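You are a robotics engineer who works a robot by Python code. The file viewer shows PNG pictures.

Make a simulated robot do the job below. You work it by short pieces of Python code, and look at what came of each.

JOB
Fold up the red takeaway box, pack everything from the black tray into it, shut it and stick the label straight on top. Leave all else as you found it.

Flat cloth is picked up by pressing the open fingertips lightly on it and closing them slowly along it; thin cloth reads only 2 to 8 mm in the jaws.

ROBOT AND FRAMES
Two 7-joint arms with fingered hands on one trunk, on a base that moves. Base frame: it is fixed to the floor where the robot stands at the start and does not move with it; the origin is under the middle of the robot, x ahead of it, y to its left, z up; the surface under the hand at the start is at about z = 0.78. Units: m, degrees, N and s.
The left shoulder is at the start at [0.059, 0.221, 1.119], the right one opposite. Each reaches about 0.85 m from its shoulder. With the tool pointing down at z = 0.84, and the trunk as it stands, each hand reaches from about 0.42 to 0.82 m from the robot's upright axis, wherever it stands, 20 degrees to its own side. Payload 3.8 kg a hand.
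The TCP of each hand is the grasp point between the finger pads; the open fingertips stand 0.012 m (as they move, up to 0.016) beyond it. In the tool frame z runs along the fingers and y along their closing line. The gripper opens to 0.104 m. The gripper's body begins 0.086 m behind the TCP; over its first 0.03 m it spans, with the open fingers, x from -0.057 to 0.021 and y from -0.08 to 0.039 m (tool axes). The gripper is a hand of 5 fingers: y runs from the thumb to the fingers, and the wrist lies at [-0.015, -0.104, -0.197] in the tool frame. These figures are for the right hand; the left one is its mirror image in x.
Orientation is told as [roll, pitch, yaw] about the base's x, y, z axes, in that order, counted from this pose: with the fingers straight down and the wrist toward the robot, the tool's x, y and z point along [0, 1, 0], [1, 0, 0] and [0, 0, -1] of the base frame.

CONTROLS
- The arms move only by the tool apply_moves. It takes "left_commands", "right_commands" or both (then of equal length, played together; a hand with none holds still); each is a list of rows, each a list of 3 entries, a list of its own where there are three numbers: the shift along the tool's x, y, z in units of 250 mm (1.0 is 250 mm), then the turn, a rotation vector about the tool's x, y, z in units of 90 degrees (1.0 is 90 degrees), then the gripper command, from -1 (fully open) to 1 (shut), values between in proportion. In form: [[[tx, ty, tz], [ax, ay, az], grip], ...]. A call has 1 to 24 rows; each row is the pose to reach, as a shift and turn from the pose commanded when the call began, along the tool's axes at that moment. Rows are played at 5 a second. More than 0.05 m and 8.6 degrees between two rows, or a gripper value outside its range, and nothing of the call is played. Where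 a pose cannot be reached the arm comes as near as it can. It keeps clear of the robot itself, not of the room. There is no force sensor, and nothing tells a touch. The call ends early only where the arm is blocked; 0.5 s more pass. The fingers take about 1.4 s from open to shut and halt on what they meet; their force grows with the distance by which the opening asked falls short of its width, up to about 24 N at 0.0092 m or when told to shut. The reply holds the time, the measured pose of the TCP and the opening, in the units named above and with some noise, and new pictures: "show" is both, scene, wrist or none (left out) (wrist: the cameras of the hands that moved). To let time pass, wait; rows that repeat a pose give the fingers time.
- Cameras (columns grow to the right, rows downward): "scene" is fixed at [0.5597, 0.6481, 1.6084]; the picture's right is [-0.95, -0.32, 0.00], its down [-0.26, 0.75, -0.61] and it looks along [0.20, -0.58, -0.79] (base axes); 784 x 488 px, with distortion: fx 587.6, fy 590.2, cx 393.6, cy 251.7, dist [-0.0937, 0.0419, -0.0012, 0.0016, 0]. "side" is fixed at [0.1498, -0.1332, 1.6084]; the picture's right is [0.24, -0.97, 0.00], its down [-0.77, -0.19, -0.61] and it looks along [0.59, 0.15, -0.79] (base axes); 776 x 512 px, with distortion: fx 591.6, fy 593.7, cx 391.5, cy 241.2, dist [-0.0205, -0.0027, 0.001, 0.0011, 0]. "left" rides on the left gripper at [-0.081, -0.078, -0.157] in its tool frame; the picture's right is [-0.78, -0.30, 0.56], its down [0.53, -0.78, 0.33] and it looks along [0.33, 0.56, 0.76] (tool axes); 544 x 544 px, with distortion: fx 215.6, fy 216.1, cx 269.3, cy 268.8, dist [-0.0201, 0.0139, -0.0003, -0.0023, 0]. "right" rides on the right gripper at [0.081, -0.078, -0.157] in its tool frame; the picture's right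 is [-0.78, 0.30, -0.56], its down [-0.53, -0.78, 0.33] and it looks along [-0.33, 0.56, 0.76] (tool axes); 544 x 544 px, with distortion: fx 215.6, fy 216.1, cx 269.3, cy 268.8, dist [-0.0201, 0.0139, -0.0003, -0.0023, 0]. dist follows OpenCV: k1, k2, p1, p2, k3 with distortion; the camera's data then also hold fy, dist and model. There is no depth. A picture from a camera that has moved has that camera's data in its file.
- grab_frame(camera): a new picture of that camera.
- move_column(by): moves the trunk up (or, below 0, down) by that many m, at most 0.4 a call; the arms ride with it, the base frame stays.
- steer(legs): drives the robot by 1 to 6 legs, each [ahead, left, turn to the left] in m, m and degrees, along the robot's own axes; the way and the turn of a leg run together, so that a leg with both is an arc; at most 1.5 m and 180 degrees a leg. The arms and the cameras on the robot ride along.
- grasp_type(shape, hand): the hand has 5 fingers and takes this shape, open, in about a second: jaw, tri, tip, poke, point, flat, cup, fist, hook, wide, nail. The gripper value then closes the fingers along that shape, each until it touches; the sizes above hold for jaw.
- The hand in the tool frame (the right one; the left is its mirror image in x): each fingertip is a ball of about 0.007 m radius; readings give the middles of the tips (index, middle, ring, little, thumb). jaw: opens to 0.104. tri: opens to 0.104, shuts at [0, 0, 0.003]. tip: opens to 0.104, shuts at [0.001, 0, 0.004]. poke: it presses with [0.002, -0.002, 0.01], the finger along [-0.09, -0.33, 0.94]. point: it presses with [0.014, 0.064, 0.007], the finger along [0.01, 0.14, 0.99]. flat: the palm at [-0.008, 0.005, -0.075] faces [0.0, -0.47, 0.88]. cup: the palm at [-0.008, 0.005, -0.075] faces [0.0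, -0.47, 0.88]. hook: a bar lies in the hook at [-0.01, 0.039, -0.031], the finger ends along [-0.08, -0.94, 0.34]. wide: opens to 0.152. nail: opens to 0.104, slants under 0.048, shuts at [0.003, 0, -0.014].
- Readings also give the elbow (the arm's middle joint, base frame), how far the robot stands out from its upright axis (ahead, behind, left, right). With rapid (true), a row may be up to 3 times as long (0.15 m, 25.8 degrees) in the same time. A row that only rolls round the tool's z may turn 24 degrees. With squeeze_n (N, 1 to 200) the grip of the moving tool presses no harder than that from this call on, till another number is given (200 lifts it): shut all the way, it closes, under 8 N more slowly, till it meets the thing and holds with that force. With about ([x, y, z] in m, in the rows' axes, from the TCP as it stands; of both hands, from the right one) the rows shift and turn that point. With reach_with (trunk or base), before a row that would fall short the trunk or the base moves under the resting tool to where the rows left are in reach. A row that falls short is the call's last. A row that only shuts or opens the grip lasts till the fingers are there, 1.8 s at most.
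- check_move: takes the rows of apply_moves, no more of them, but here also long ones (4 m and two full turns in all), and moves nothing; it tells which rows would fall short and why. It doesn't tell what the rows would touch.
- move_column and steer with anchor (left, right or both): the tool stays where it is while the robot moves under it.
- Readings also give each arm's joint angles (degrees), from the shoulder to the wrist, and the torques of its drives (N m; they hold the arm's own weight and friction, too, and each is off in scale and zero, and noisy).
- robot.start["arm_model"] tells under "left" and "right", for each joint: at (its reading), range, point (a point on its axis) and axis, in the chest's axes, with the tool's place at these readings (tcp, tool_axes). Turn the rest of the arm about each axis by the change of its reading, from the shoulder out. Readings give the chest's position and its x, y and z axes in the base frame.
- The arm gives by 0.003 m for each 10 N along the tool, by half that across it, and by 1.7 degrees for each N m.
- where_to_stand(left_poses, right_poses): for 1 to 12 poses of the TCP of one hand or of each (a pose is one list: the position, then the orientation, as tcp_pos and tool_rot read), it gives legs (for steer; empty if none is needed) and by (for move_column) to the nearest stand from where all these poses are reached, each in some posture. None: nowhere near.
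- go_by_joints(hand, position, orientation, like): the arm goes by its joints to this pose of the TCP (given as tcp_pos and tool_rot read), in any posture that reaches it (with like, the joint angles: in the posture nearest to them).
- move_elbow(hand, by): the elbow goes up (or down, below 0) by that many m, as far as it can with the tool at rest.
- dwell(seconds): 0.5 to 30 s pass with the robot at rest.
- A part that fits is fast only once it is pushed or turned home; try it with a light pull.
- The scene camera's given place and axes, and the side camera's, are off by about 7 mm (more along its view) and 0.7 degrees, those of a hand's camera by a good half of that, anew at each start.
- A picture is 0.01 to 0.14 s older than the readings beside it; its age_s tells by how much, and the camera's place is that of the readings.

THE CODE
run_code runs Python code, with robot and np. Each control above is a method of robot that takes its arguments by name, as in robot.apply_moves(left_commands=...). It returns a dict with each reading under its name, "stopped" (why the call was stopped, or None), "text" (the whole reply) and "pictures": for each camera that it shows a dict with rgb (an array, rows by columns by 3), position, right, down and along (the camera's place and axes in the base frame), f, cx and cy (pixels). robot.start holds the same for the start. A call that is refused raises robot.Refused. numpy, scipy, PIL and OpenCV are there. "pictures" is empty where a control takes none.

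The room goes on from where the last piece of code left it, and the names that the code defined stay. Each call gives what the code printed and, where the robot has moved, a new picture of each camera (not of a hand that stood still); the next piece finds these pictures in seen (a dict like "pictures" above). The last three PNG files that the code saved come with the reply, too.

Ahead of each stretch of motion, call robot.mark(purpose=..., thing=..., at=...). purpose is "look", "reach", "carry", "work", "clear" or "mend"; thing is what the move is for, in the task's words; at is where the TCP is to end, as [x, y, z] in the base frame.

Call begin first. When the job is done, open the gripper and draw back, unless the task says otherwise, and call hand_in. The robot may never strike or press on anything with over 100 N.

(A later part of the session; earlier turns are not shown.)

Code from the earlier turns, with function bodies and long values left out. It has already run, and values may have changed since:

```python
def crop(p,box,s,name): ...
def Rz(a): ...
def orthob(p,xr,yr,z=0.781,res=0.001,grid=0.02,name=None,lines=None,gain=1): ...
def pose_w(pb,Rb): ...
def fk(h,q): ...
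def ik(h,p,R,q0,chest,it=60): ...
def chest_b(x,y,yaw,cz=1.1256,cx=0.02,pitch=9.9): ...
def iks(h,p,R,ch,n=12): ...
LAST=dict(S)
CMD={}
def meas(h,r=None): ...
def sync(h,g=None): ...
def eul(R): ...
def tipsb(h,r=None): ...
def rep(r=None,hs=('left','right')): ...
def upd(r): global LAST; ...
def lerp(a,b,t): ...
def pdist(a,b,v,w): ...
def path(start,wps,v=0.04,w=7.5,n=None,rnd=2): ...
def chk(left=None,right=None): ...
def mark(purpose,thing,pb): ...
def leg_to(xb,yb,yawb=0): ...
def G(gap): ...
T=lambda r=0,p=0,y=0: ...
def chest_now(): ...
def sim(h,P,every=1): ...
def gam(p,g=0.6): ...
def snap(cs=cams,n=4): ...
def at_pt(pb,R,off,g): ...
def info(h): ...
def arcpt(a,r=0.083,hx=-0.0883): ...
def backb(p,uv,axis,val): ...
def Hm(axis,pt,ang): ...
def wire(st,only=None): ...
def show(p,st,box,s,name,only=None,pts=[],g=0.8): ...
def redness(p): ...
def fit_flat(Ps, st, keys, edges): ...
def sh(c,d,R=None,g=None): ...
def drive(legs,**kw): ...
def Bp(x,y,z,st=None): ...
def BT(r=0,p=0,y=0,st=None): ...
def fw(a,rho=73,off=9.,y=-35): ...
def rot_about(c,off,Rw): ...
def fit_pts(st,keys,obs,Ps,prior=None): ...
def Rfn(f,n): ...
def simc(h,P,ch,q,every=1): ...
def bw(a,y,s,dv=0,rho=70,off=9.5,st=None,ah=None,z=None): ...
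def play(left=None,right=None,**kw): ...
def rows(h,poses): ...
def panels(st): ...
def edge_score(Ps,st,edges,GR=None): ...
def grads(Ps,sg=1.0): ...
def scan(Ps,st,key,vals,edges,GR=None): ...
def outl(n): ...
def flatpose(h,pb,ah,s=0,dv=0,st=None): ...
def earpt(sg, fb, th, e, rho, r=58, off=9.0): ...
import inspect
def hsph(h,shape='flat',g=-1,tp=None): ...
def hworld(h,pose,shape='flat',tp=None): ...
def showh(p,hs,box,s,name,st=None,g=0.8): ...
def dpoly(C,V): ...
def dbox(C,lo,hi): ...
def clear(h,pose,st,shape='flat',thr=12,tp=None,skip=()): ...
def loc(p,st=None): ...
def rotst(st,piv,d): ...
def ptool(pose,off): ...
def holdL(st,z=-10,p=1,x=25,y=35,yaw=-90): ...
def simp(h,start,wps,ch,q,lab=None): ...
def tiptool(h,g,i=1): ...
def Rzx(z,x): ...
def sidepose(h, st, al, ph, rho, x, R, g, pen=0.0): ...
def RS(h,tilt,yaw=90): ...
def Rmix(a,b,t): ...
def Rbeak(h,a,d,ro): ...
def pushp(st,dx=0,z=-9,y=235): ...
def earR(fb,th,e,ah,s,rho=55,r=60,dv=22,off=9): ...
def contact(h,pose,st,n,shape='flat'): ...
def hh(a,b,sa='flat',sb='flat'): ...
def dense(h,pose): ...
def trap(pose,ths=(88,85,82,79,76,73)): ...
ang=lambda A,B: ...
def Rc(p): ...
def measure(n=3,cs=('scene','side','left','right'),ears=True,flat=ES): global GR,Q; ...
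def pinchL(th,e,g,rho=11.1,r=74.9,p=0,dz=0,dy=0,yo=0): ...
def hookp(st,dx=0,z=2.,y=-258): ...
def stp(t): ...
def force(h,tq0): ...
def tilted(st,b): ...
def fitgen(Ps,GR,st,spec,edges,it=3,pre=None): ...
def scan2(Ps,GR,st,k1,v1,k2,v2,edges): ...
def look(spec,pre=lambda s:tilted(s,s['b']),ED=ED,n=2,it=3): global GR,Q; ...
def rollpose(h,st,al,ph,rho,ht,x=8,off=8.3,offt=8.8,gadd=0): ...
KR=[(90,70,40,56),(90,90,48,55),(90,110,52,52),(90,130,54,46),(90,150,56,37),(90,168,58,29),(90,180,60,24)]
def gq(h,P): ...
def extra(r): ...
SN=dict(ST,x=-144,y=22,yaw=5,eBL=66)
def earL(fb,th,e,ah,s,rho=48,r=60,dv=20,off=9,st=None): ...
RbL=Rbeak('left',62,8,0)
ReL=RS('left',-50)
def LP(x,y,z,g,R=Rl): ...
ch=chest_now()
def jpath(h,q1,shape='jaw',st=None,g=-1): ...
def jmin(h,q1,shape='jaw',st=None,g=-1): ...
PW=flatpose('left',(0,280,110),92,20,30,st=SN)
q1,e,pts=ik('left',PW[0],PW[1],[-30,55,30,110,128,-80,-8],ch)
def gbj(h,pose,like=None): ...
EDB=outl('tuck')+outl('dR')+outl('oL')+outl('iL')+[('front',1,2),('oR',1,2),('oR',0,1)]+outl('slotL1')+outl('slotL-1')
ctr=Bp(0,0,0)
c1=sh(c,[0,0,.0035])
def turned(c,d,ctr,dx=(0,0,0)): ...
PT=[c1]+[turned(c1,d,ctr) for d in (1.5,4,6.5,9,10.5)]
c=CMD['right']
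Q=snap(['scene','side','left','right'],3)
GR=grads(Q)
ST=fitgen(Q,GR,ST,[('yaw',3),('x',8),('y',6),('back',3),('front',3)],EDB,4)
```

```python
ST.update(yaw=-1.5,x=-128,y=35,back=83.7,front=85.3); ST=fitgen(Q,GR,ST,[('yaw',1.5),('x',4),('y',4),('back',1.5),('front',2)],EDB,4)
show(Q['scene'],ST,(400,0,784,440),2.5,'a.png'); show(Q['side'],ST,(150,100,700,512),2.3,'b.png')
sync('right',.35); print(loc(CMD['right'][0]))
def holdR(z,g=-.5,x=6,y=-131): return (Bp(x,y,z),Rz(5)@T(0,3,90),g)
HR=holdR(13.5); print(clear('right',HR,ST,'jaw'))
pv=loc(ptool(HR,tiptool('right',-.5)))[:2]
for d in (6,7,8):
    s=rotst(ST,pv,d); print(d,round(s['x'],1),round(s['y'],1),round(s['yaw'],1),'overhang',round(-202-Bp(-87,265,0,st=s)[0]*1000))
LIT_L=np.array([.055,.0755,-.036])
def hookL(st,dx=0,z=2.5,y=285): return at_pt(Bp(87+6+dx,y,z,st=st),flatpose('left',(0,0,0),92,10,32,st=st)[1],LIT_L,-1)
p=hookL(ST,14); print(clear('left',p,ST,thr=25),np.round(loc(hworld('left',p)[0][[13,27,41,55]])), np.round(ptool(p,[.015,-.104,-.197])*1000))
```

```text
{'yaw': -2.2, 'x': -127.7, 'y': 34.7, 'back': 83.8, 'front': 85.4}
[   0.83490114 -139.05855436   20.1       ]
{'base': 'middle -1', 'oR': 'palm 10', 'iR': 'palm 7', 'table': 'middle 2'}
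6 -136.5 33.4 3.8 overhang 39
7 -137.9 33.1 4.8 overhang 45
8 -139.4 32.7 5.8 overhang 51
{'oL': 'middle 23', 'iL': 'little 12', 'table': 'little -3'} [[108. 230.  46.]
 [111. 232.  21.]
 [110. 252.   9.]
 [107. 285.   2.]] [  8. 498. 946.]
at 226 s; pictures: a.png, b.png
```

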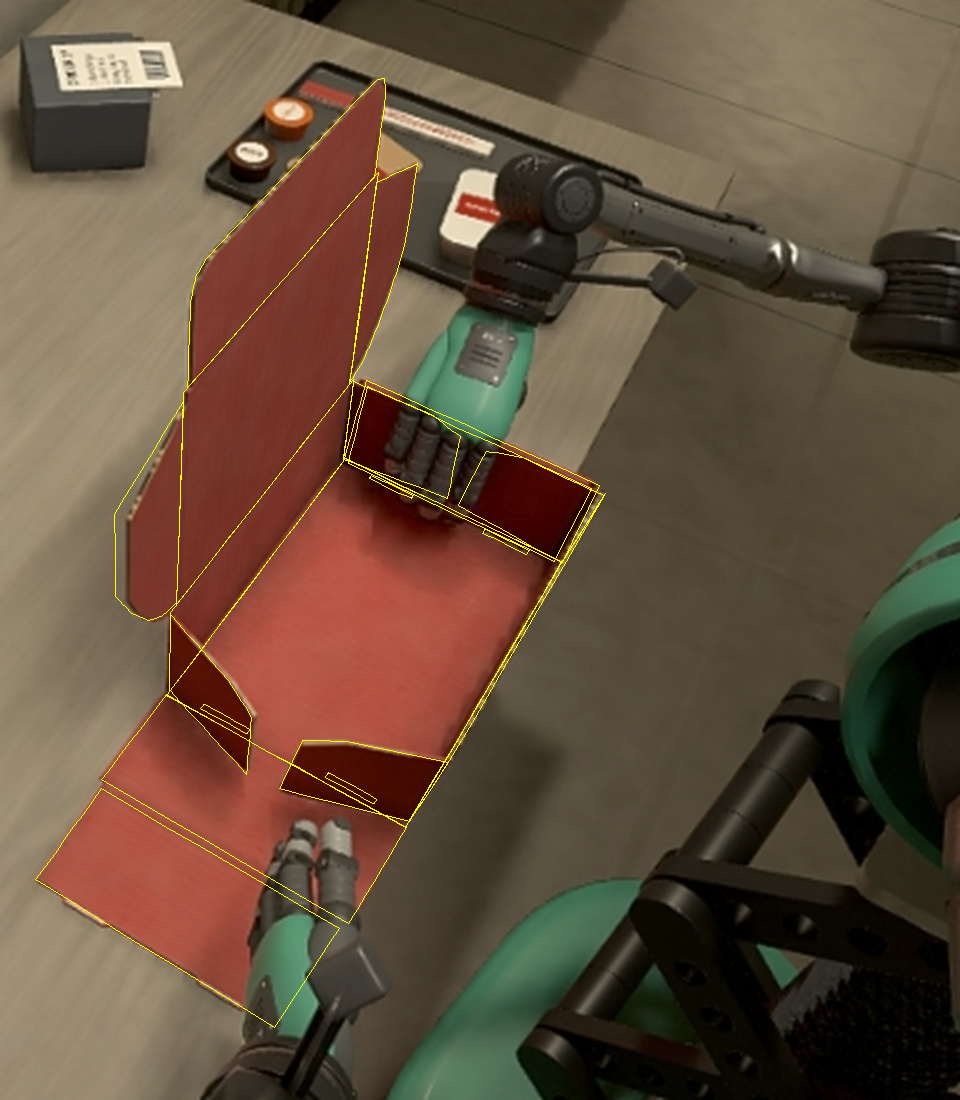

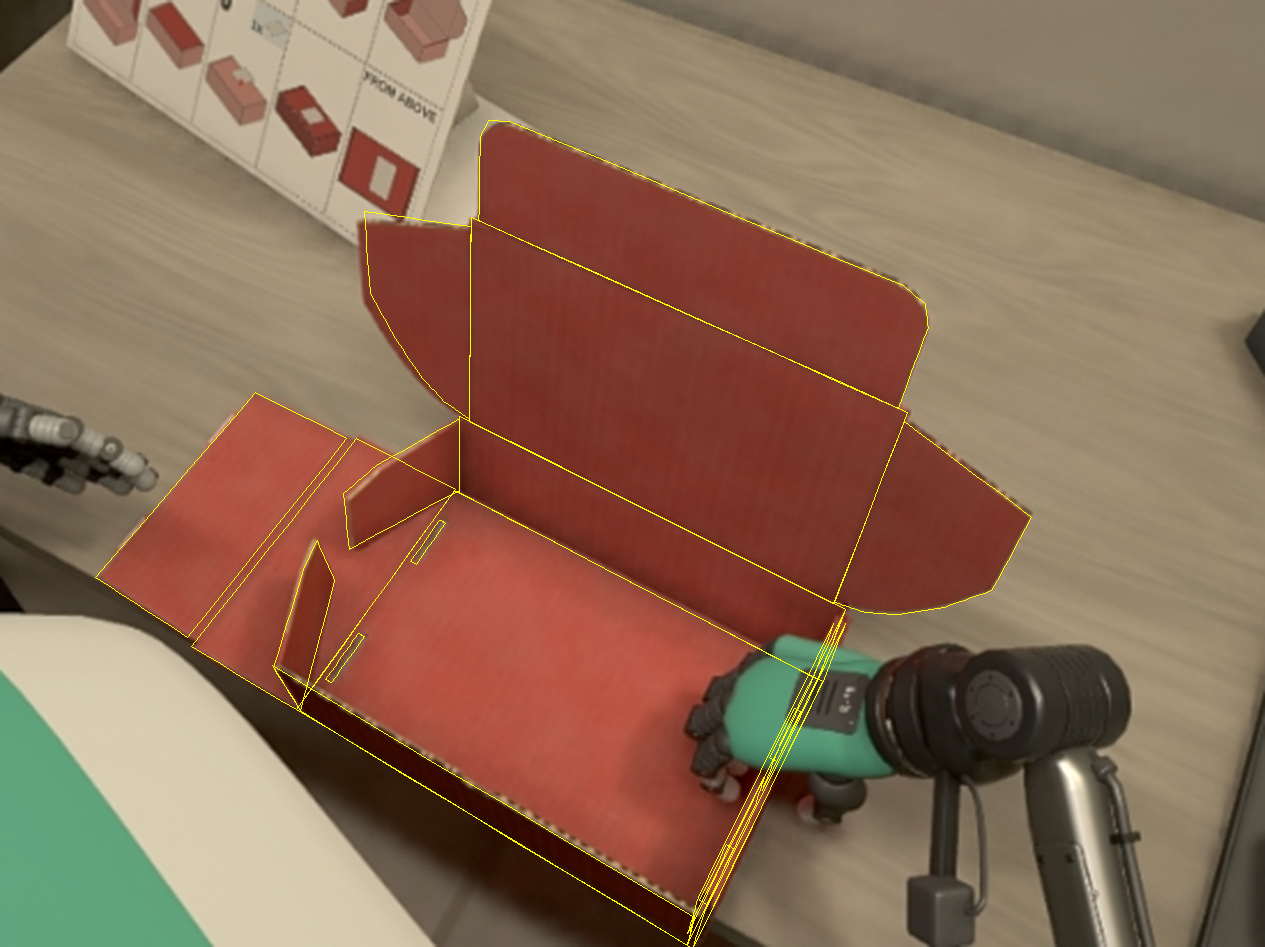

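```python
wl=[hookL(ST,-30,60,y=295),hookL(ST,20,34),hookL(ST,15,2.5)]
PA=path(CMD['left'],wl,v=.035)
PR=[holdR(20,.1,3,-137),holdR(20,-.2,5,-134),holdR(19,-.5),holdR(17,-.5),holdR(14,-.5),holdR(12,-.5)]
PP=[hookL(rotst(ST,pv,d),dx=3 if d==0 else 0) for d in (0,1.3,3.2,5.2,7,8)]
print([clear('left',p,ST) for p in PA]); tqR=np.array(LAST['right_joint torques'])
mark('work','box (turn it so the left panel overhangs)',PP[-1][0]); play(left=PA,right=PR); play(left=PP)
Q=snap(['scene','side','left','right'],2); GR=grads(Q)
ST=rotst(ST,pv,7.6); ST=fitgen(Q,GR,ST,[('yaw',1.5),('x',4),('y',4),('back',1.5),('front',2)],EDB,4)
print('overhang',round(-202-Bp(-87,265,0)[0]*1000),force('right',tqR),np.round(loc(tipsb('right'))))
show(Q['scene'],ST,(400,0,784,440),2.5,'a.png'); show(Q['side'],ST,(150,100,700,512),2.3,'b.png')
```

```text
[{}, {}, {}, {}, {}, {}, {'table': 'little -3'}]
left p [-84.5 322.5 849.6] rpy [-67.5  23.  -48.9] err [1.2 1.7 1.8] [-0.3 -0.1  0.1] gap 0.0001 flat q [36, 59, -19, 58, 116, -109, -12]
right p [-125.6  -96.1  797.6] rpy [ 0.3  2.6 95. ] err [1.1 0.3 4.1] [ 0.4  0.3 -0. ] gap 0.0798 jaw q [49, 25, -45, 98, 74, -89, -55]
left p [-150.1  321.1  848.6] rpy [-66.7  22.3 -40.9] err [2.5 0.7 0.8] [-0.2 -1.2 -0.3] gap 0.0001 flat q [-13, 78, 6, 82, 138, -87, -14]
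right p [-125.3  -96.   797.4] rpy [ 0.4  2.5 95.1] err [1.4 0.4 3.9] [0.5 0.4 0.1] gap 0.0807 jaw q [48, 25, -45, 98, 74, -89, -55]
{'yaw': 4.5, 'x': -138.3, 'y': 33.4, 'back': 83.7, 'front': 85.9}
overhang 44 [ 1.2  1.2 -5.3] [[  -4.  -84.   10.]
 [  13.  -83.   10.]
 [  29.  -84.   14.]
 [  46.  -81.   27.]
 [   3. -177.   15.]]
at 230 s; pictures: scene, right, left, side, a.png, b.png
```

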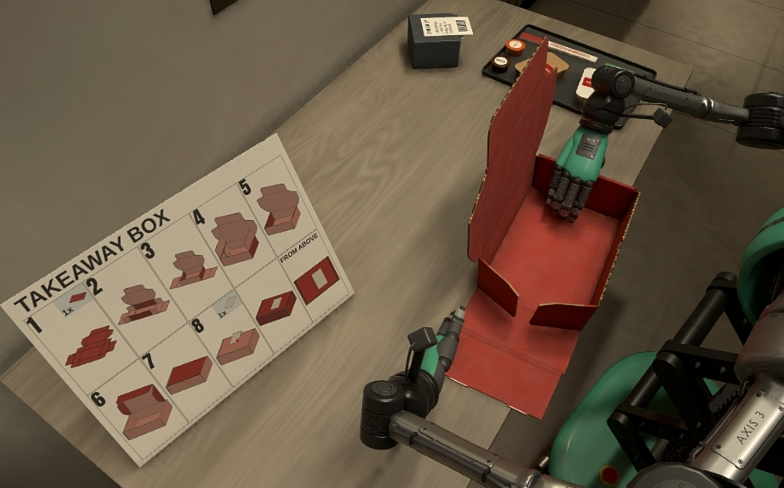

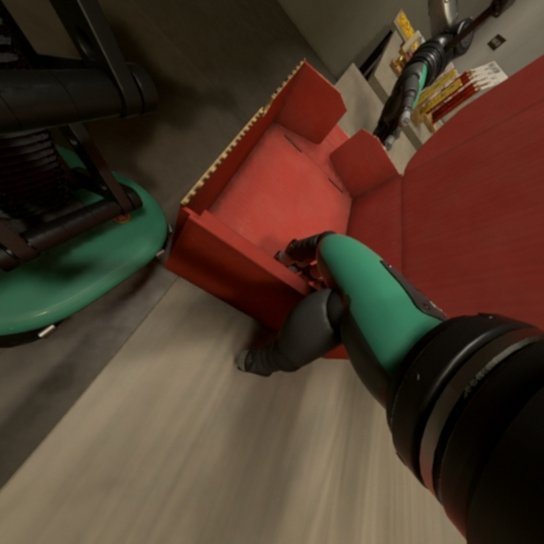

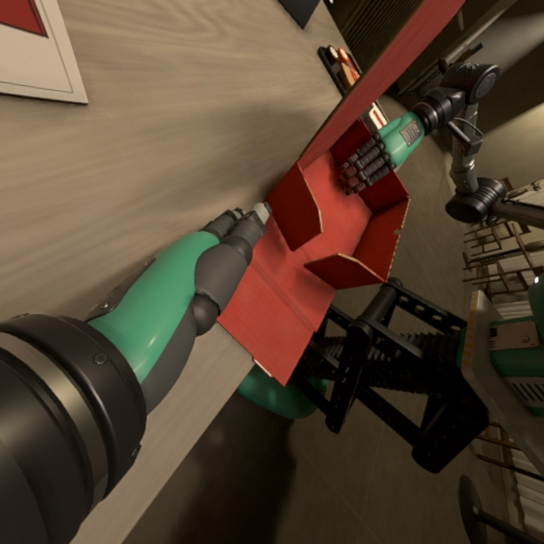

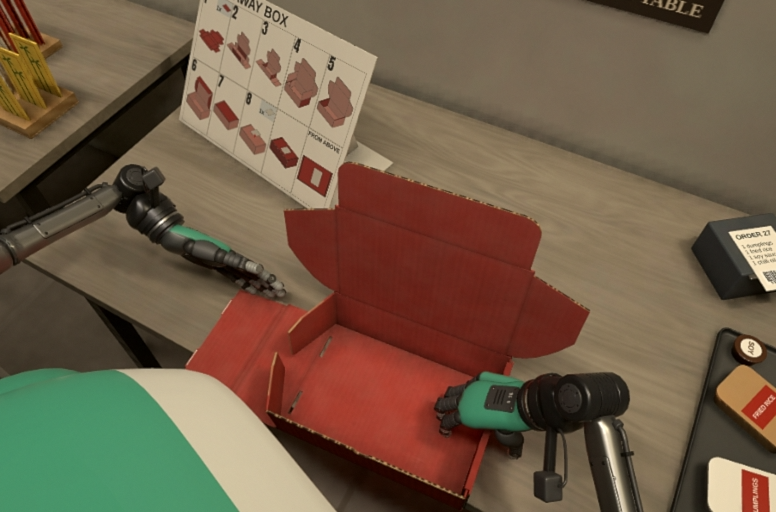

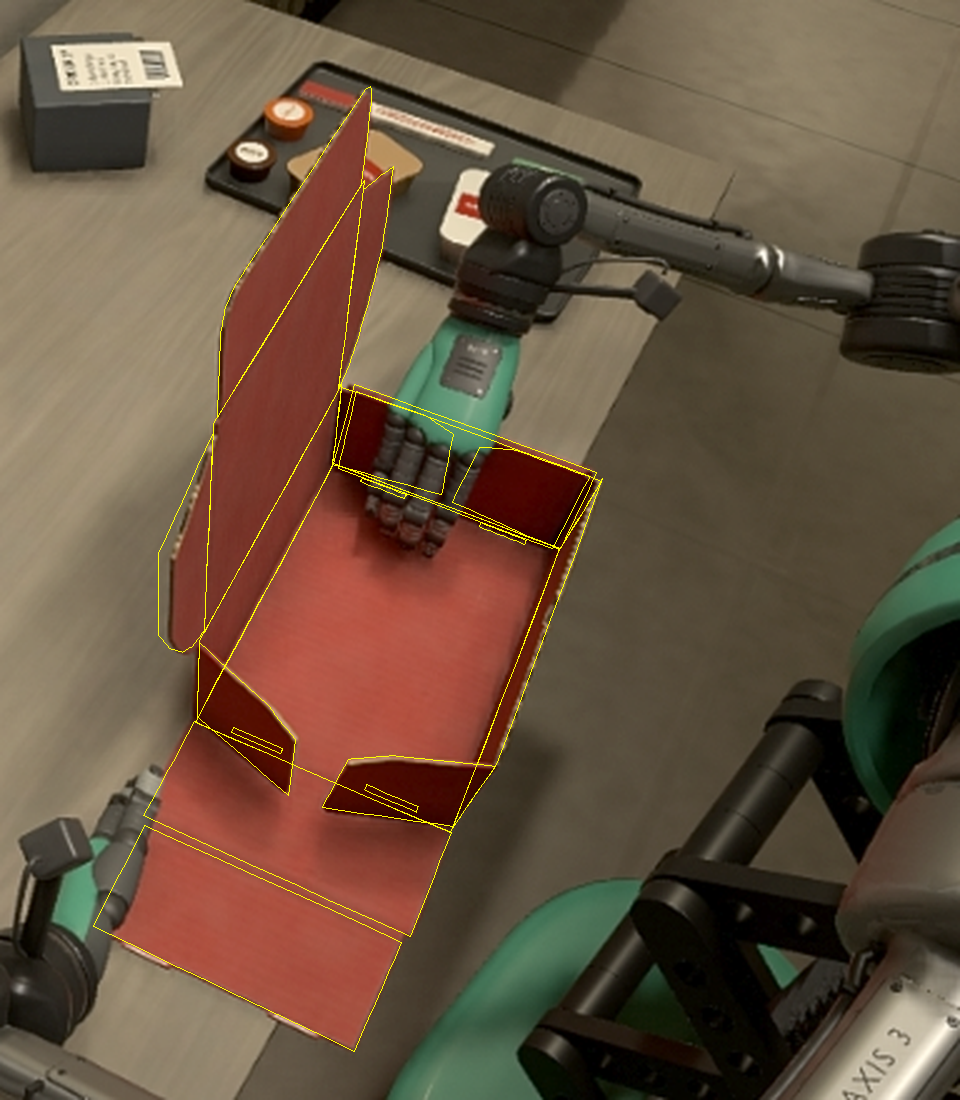

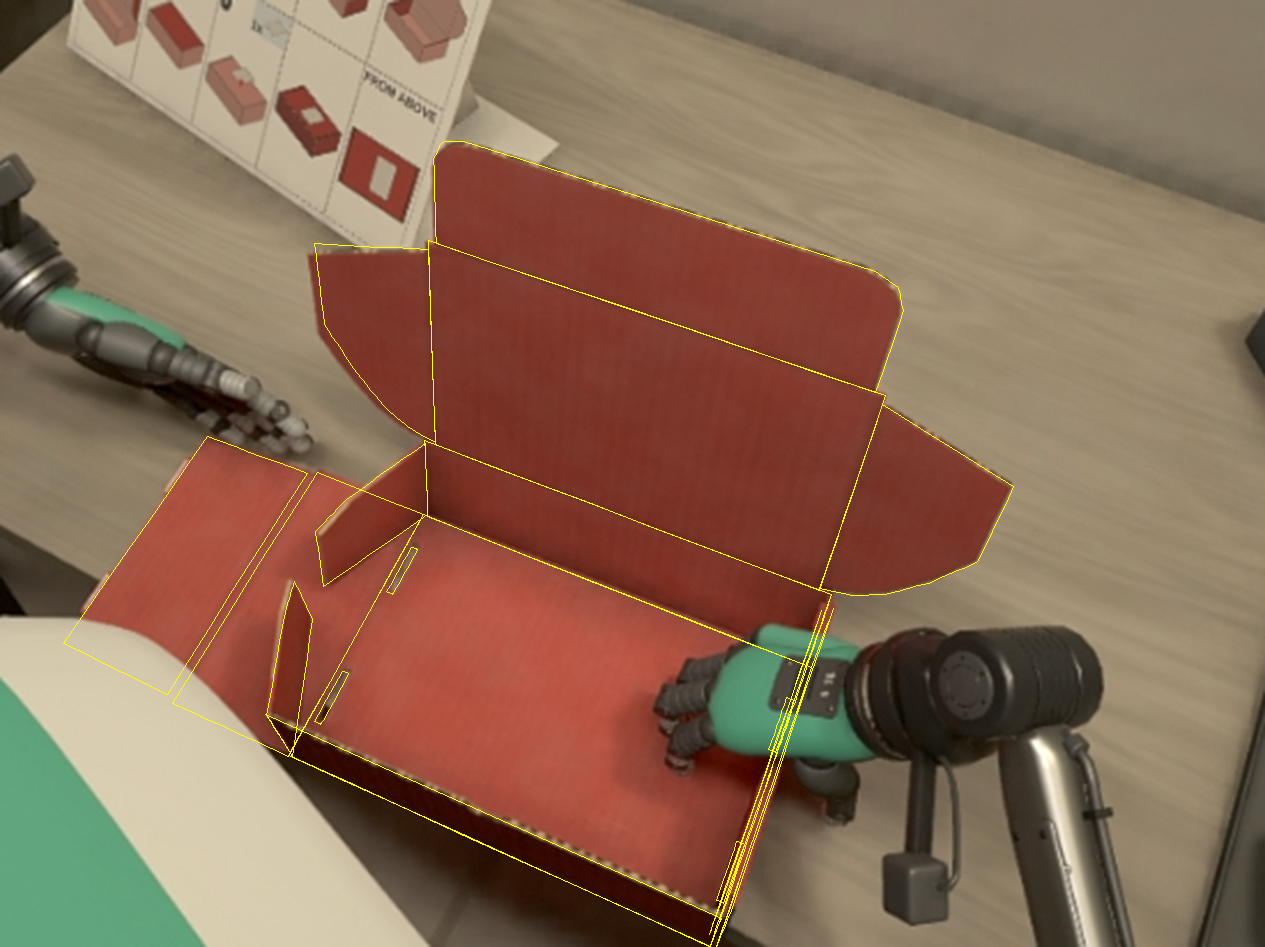

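```python
ST.update(dL=6)
KB=[(52,62,92,20),(75,60,92,20),(100,58,92,18),(125,58,92,16),(146,58,92,16),(163,58,92,16)]
WB=[earL(1,83.7,e,ah,s,r=r) for e,r,ah,s in KB]
c=CMD['left']; PA=path(c,[sh(c,[.002,-.003,.02]),WB[0]],v=.03)
PB=path(WB[0],WB[1:],v=.022)
print([clear('left',p,ST) for p in PA],clear('left',PB[-1],dict(ST,eBL=163)))
cr=CMD['right']
mark('reach','left back ear',WB[0][0]); play(left=PA,right=[sh(cr,[0,0,-d/1000]) for d in (3,6,8)]); print(force('right',tqR))
mark('work','left back ear (fold it further in)',WB[-1][0]); play(left=PB)
Q=snap(['scene','side','left','right'],2); GR=grads(Q)
ST=fitgen(Q,GR,ST,[('yaw',1.5),('x',3),('y',3),('back',2.5),('front',2)],EDB,3); scan(Q,ST,'eBL',np.arange(130,180,1.),outl('eBL'),GR)
show(Q['scene'],ST,(400,0,784,440),2.5,'a.png'); show(Q['side'],ST,(150,100,700,512),2.3,'b.png')
```

```text
[{}, {}, {}] {'base': 'little 12', 'eBL': 'middle 1'}
left p [-196.5  259.3  856.8] rpy [-73.8  11.6 -35.5] err [-1.5  0.5 -3.4] [-0.3  0.1 -0. ] gap 0.0001 flat q [-34, 59, 30, 101, 136, -80, -10]
right p [-126.7  -94.4  795.1] rpy [-0.2  1.1 95.3] err [0.  2.  9.6] [ 1.9 -0.   0.3] gap 0.0803 jaw q [48, 25, -45, 97, 75, -88, -56]
[  3.2  -0.6 -19.9]
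left p [-166.8  168.7  860.3] rpy [-74.2  12.8 -39.6] err [-0.7  0.2 -0.3] [ 0.1 -0.1 -0.3] gap 0.0001 flat q [-13, 67, 5, 105, 137, -68, -5]
right p [-126.7  -94.7  795.1] rpy [-0.3  1.1 95.4] err [0.  1.7 9.6] [ 1.9 -0.1  0.4] gap 0.08 jaw q [48, 25, -45, 98, 75, -88, -56]
{'yaw': 5.1, 'x': -139.8, 'y': 33.1, 'back': 83.5, 'front': 85.9}
eBL 162.0 contrast 1.49
at 234 s; pictures: scene, left, side, a.png, b.png
```

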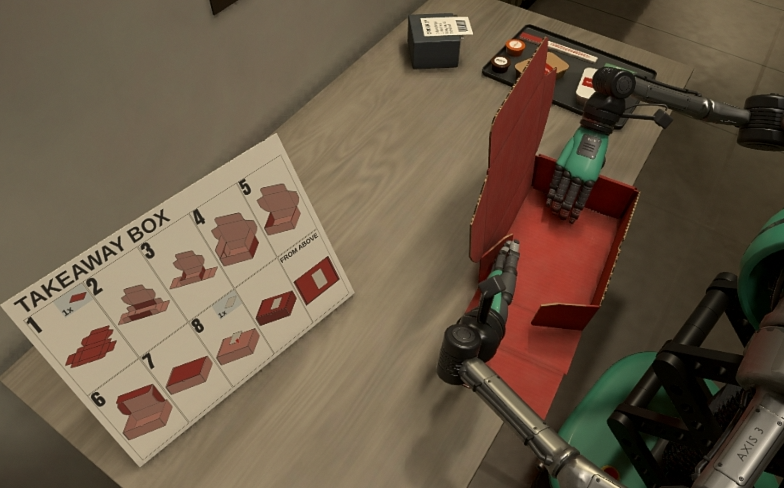

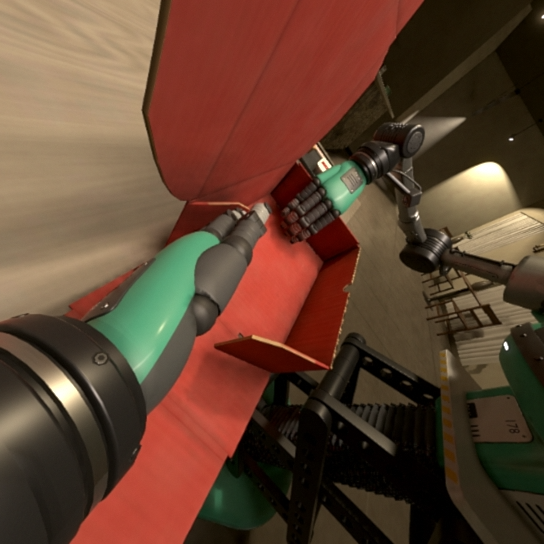

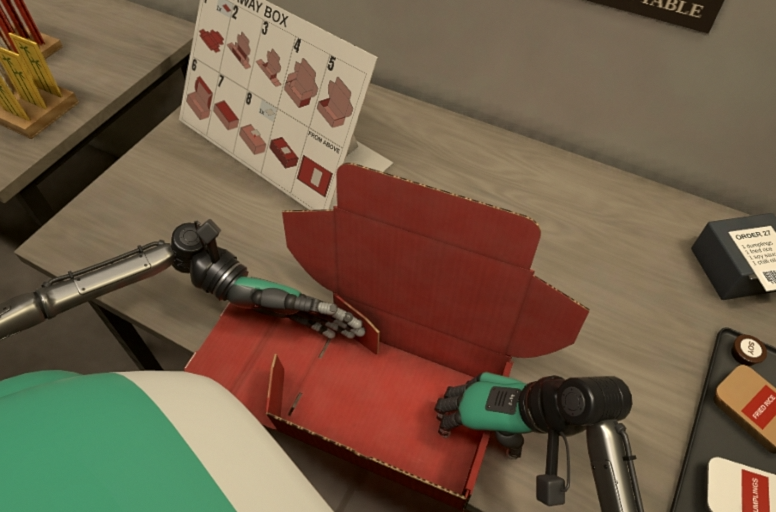

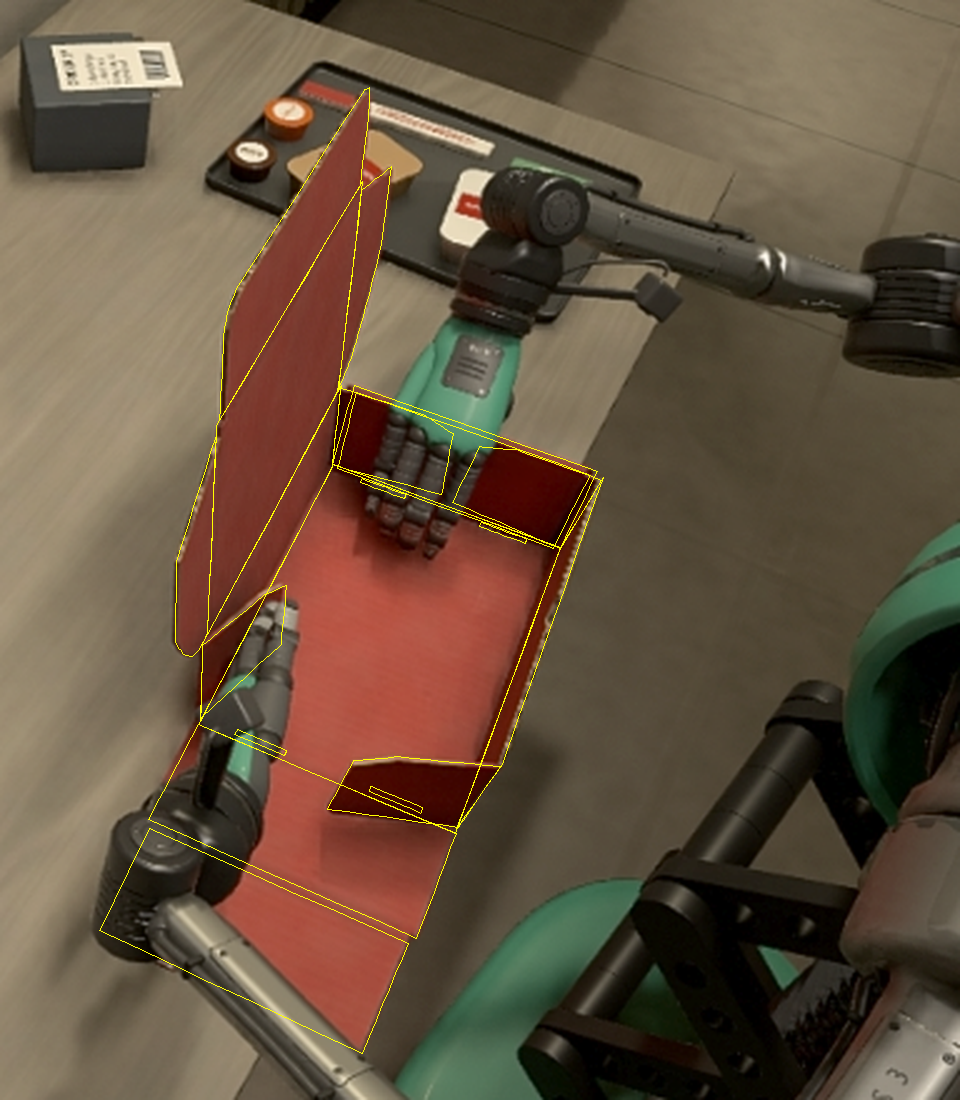

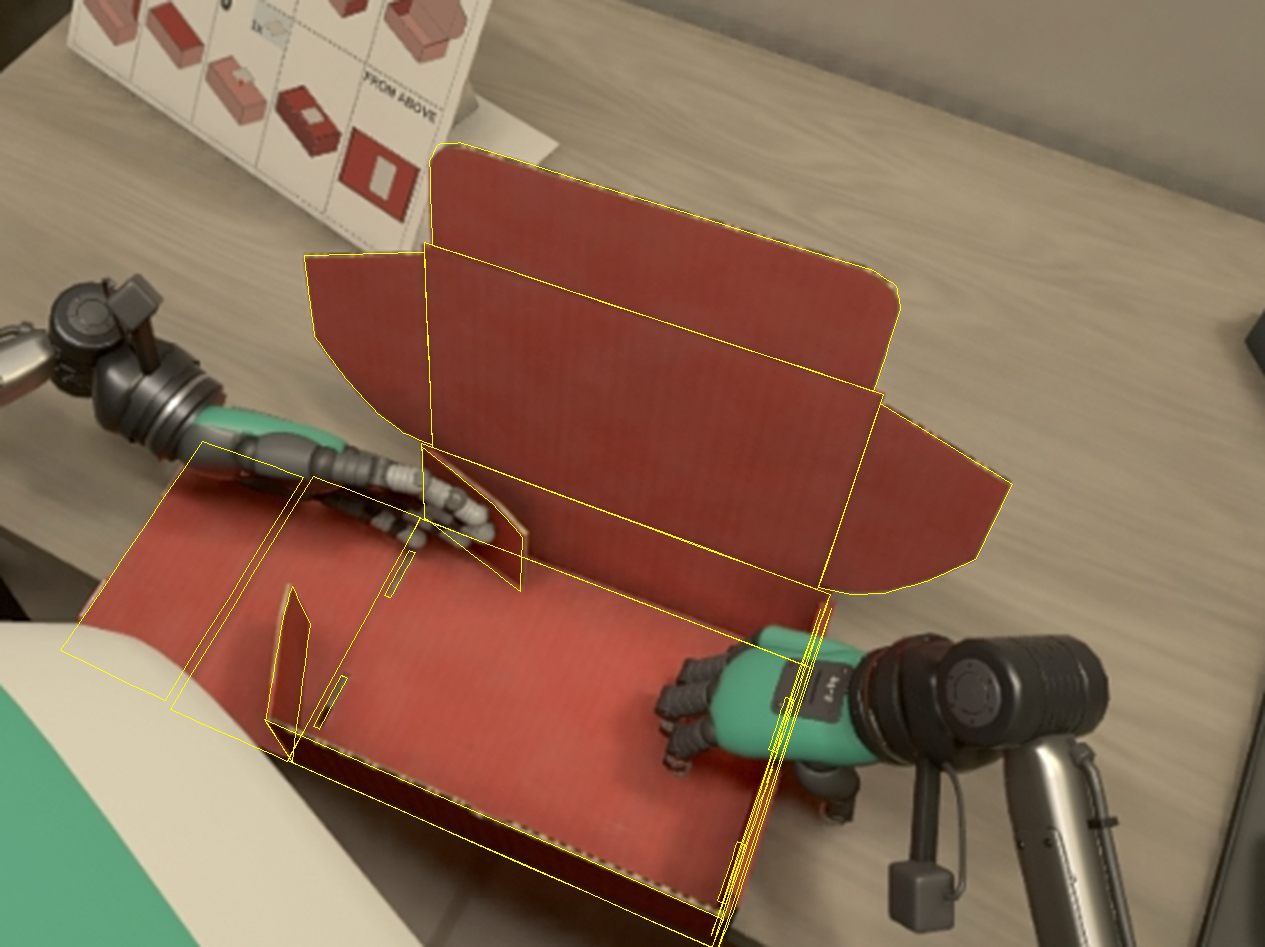

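```python
SA=dict(ST,eBL=82)
KF=[(55,60,96,6),(80,58,96,3),(105,58,96,0),(130,58,96,-4),(148,58,96,-8),(164,58,96,-10)]
WF=[earL(-1,85.7,e,ah,s,r=r) for e,r,ah,s in KF]
w0=[earL(1,83.7,130,92,16,r=58),earL(1,83.7,95,92,16,r=58),flatpose('left',(28,185,53),93,14,20),flatpose('left',(-25,200,54),95,9,20),WF[0]]
P0_=path(CMD['left'],w0,v=.036); PF=path(WF[0],WF[1:],v=.022)
print([clear('left',p,SA) for p in P0_])
mark('reach','left front ear',WF[0][0]); play(left=P0_)
mark('work','left front ear (fold it further in)',WF[-1][0]); play(left=PF)
Q=snap(['scene','side','left','right'],2); GR=grads(Q)
ST=fitgen(Q,GR,ST,[('yaw',1.5),('x',3),('y',3),('back',2.5),('front',3)],EDB,3); scan(Q,ST,'eFL',np.arange(130,180,1.),outl('eFL'),GR); scan(Q,ST,'eBL',np.arange(60,100,1.),outl('eBL'),GR)
show(Q['scene'],ST,(400,0,784,440),2.5,'a.png'); show(Q['side'],ST,(150,100,700,512),2.3,'b.png')
RwL=Rz(ST['yaw'])@RbL
KEYL=[(0,0,36,-69,RbL,-1),(8,0,38,-68,Rmix(RbL,ReL,.02),-1),(18,0,40,-64,Rmix(RbL,ReL,.1),-1),(32,0,44,-52,Rmix(RbL,ReL,.28),-.9),(48,0,48,-32,Rmix(RbL,ReL,.52),-.7),(68,0,54,-8,Rmix(RbL,ReL,.8),-.5),(88,0,58,8,ReL,-.3)]
WKL=[sidepose('left',ST,*k)[0] for k in KEYL]
r=robot.check_move(left_commands=rows('left',[WF[0],sh(WKL[0],[-.06,0,.05]),sh(WKL[0],[-.05,0,-.01])]+WKL+[rollpose('left',ST,*k)[0] for k in KR])); print(r['text'][:500])
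```

```text
[{'eBL': 'middle -8'}, {'eBL': 'index -7'}, {'eBL': 'middle 12'}, {}, {}, {}]
left p [-289.   265.9  862.9] rpy [-73.5  12.6 -48. ] err [1.  0.5 1.8] [-0.2 -0.2 -0.1] gap 0.0001 flat q [-47, 53, 40, 111, 132, -91, -14]
right p [-126.6  -94.9  795.3] rpy [-0.3  1.1 95.2] err [0.2 1.6 9.8] [ 1.9 -0.1  0.2] gap 0.0804 jaw q [48, 25, -45, 97, 75, -88, -56]
left p [-279.6  186.8  870. ] rpy [-77.8  16.7 -64.1] err [-0.7 -0.7  1.9] [-0.3  0.  -0.1] gap 0.0001 flat q [-28, 75, 12, 113, 139, -82, -11]
right p [-126.4  -96.9  796.1] rpy [-0.2  1.2 95.2] err [ 0.4 -0.5 10.6] [ 1.8 -0.   0.2] gap 0.0801 jaw q [48, 25, -45, 98, 75, -88, -56]
{'yaw': 4.9, 'x': -139.8, 'y': 34.5, 'back': 83.5, 'front': 85.9}
eFL 161.0 contrast 1.44
eBL 84.0 contrast 1.64
every row is in reach
left fingertips at the last pose, as now bent (base frame): [[0.468, -0.014, 0.831], [0.488, -0.028, 0.828], [0.511, -0.023, 0.83], [0.538, -0.005, 0.842], [0.447, 0.029, 0.854]]
at 237 s; pictures: scene, left, side, a.png, b.png
```

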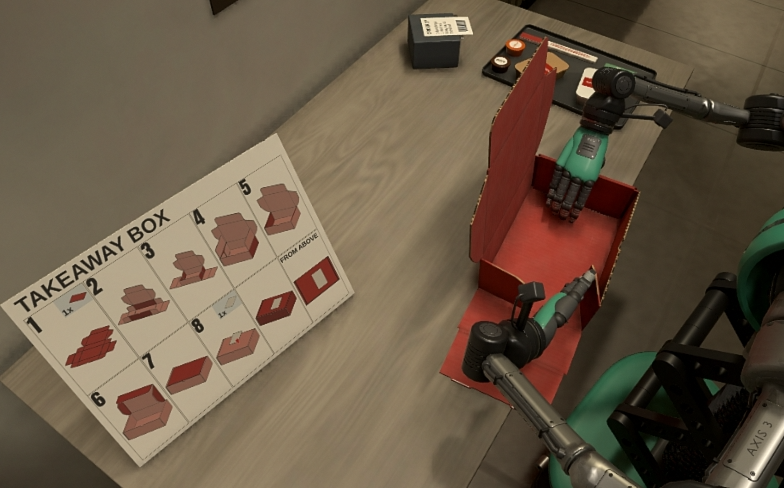

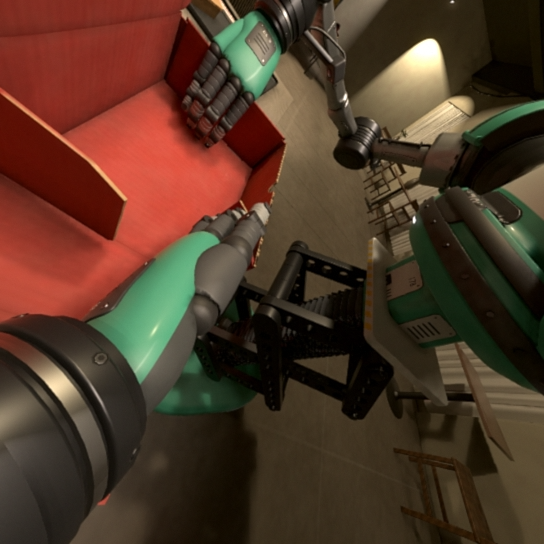

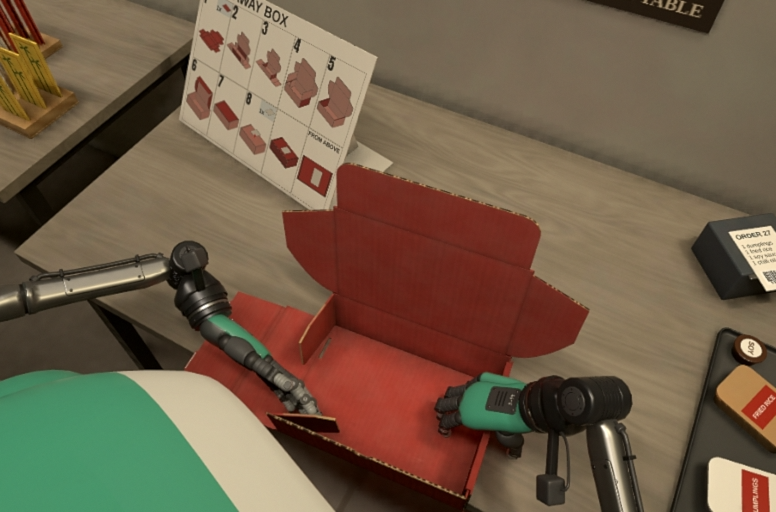

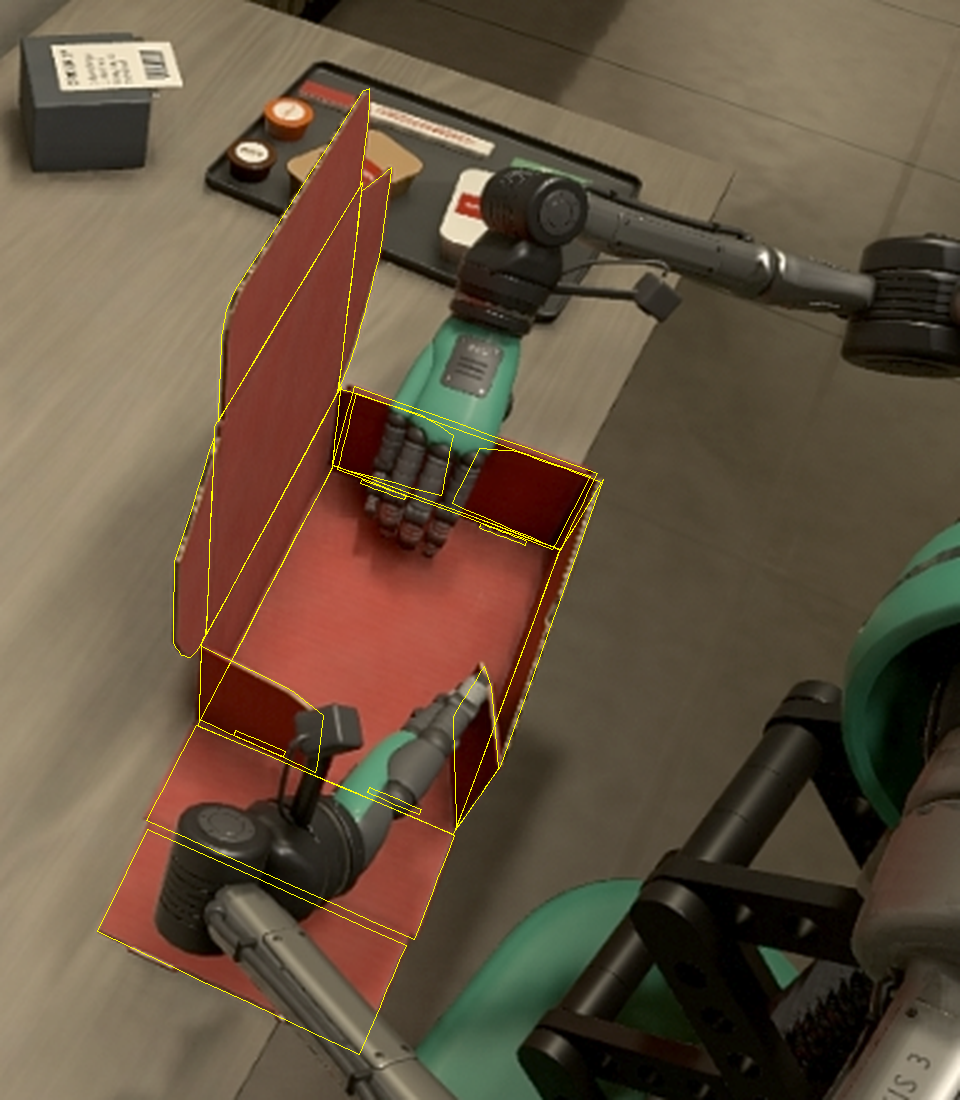

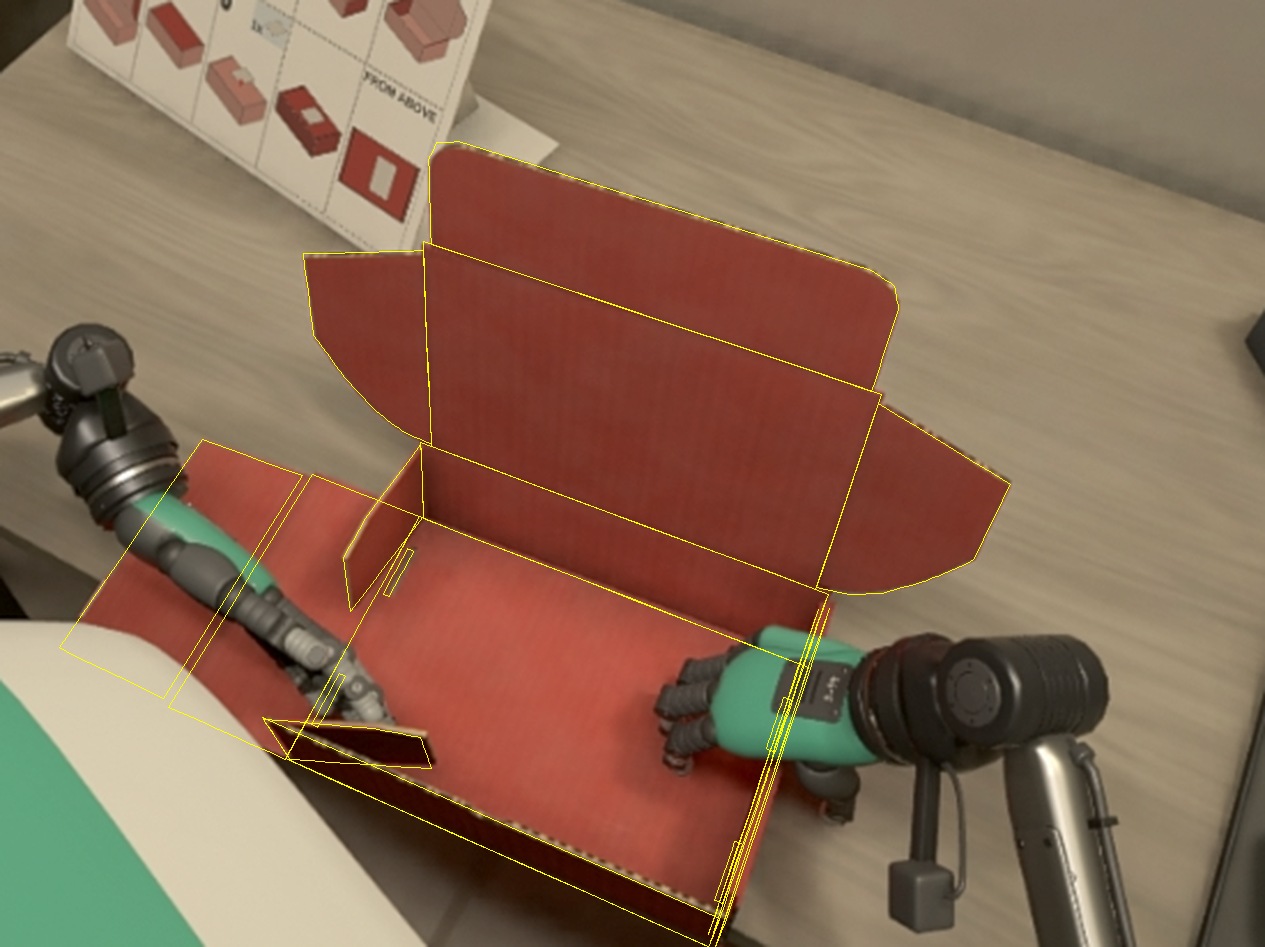

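```python
import inspect
Q=snap()
rep()
for i,w in enumerate(WF): print('WF',i,np.round(w[0]*1000),np.round(eul(w[1])),w[2])
for i,w in enumerate(WKL): print('WKL',i,np.round(w[0]*1000),np.round(eul(w[1])),w[2])
show(Q['side'],ST,(0,0,776,512),1.5,'a.png')
show(Q['scene'],ST,(0,0,784,488),1.5,'b.png')
show(Q['left'],ST,(0,0,544,544),1.5,'c.png')
```

```text
left p [-279.6  186.8  870. ] rpy [-77.8  16.7 -64.1] err [-0.7 -0.7  1.9] [-0.3  0.  -0.1] gap 0.0001 flat q [-28, 75, 12, 113, 139, -82, -11]
right p [-126.4  -96.9  796.1] rpy [-0.2  1.2 95.2] err [ 0.4 -0.5 10.6] [ 1.8 -0.   0.2] gap 0.0801 jaw q [48, 25, -45, 98, 75, -88, -56]
WF 0 [-290.  265.  861.] [-73.  13. -48.] -1
WF 1 [-273.  248.  864.] [-74.  14. -51.] -1
WF 2 [-264.  226.  866.] [-75.  15. -54.] -1
WF 3 [-264.  206.  867.] [-76.  16. -58.] -1
WF 4 [-269.  196.  868.] [-77.  16. -62.] -1
WF 5 [-279.  188.  868.] [-78.  17. -64.] -1
WKL 0 [-282.  261.  760.] [-82.   0.  33.] -1
WKL 1 [-282.  267.  780.] [-82.  -2.  32.] -1
WKL 2 [-281.  272.  800.] [-81.  -9.  27.] -1
WKL 3 [-269.  280.  820.] [-77. -25.  15.] -0.9
WKL 4 [-238.  279.  844.] [-63. -43.  -7.] -0.7
WKL 5 [-193.  258.  878.] [-29. -54. -50.] -0.5
WKL 6 [-158.  214.  900.] [ -0. -50. -85.] -0.3
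at 237 s; pictures: a.png, b.png, c.png
```

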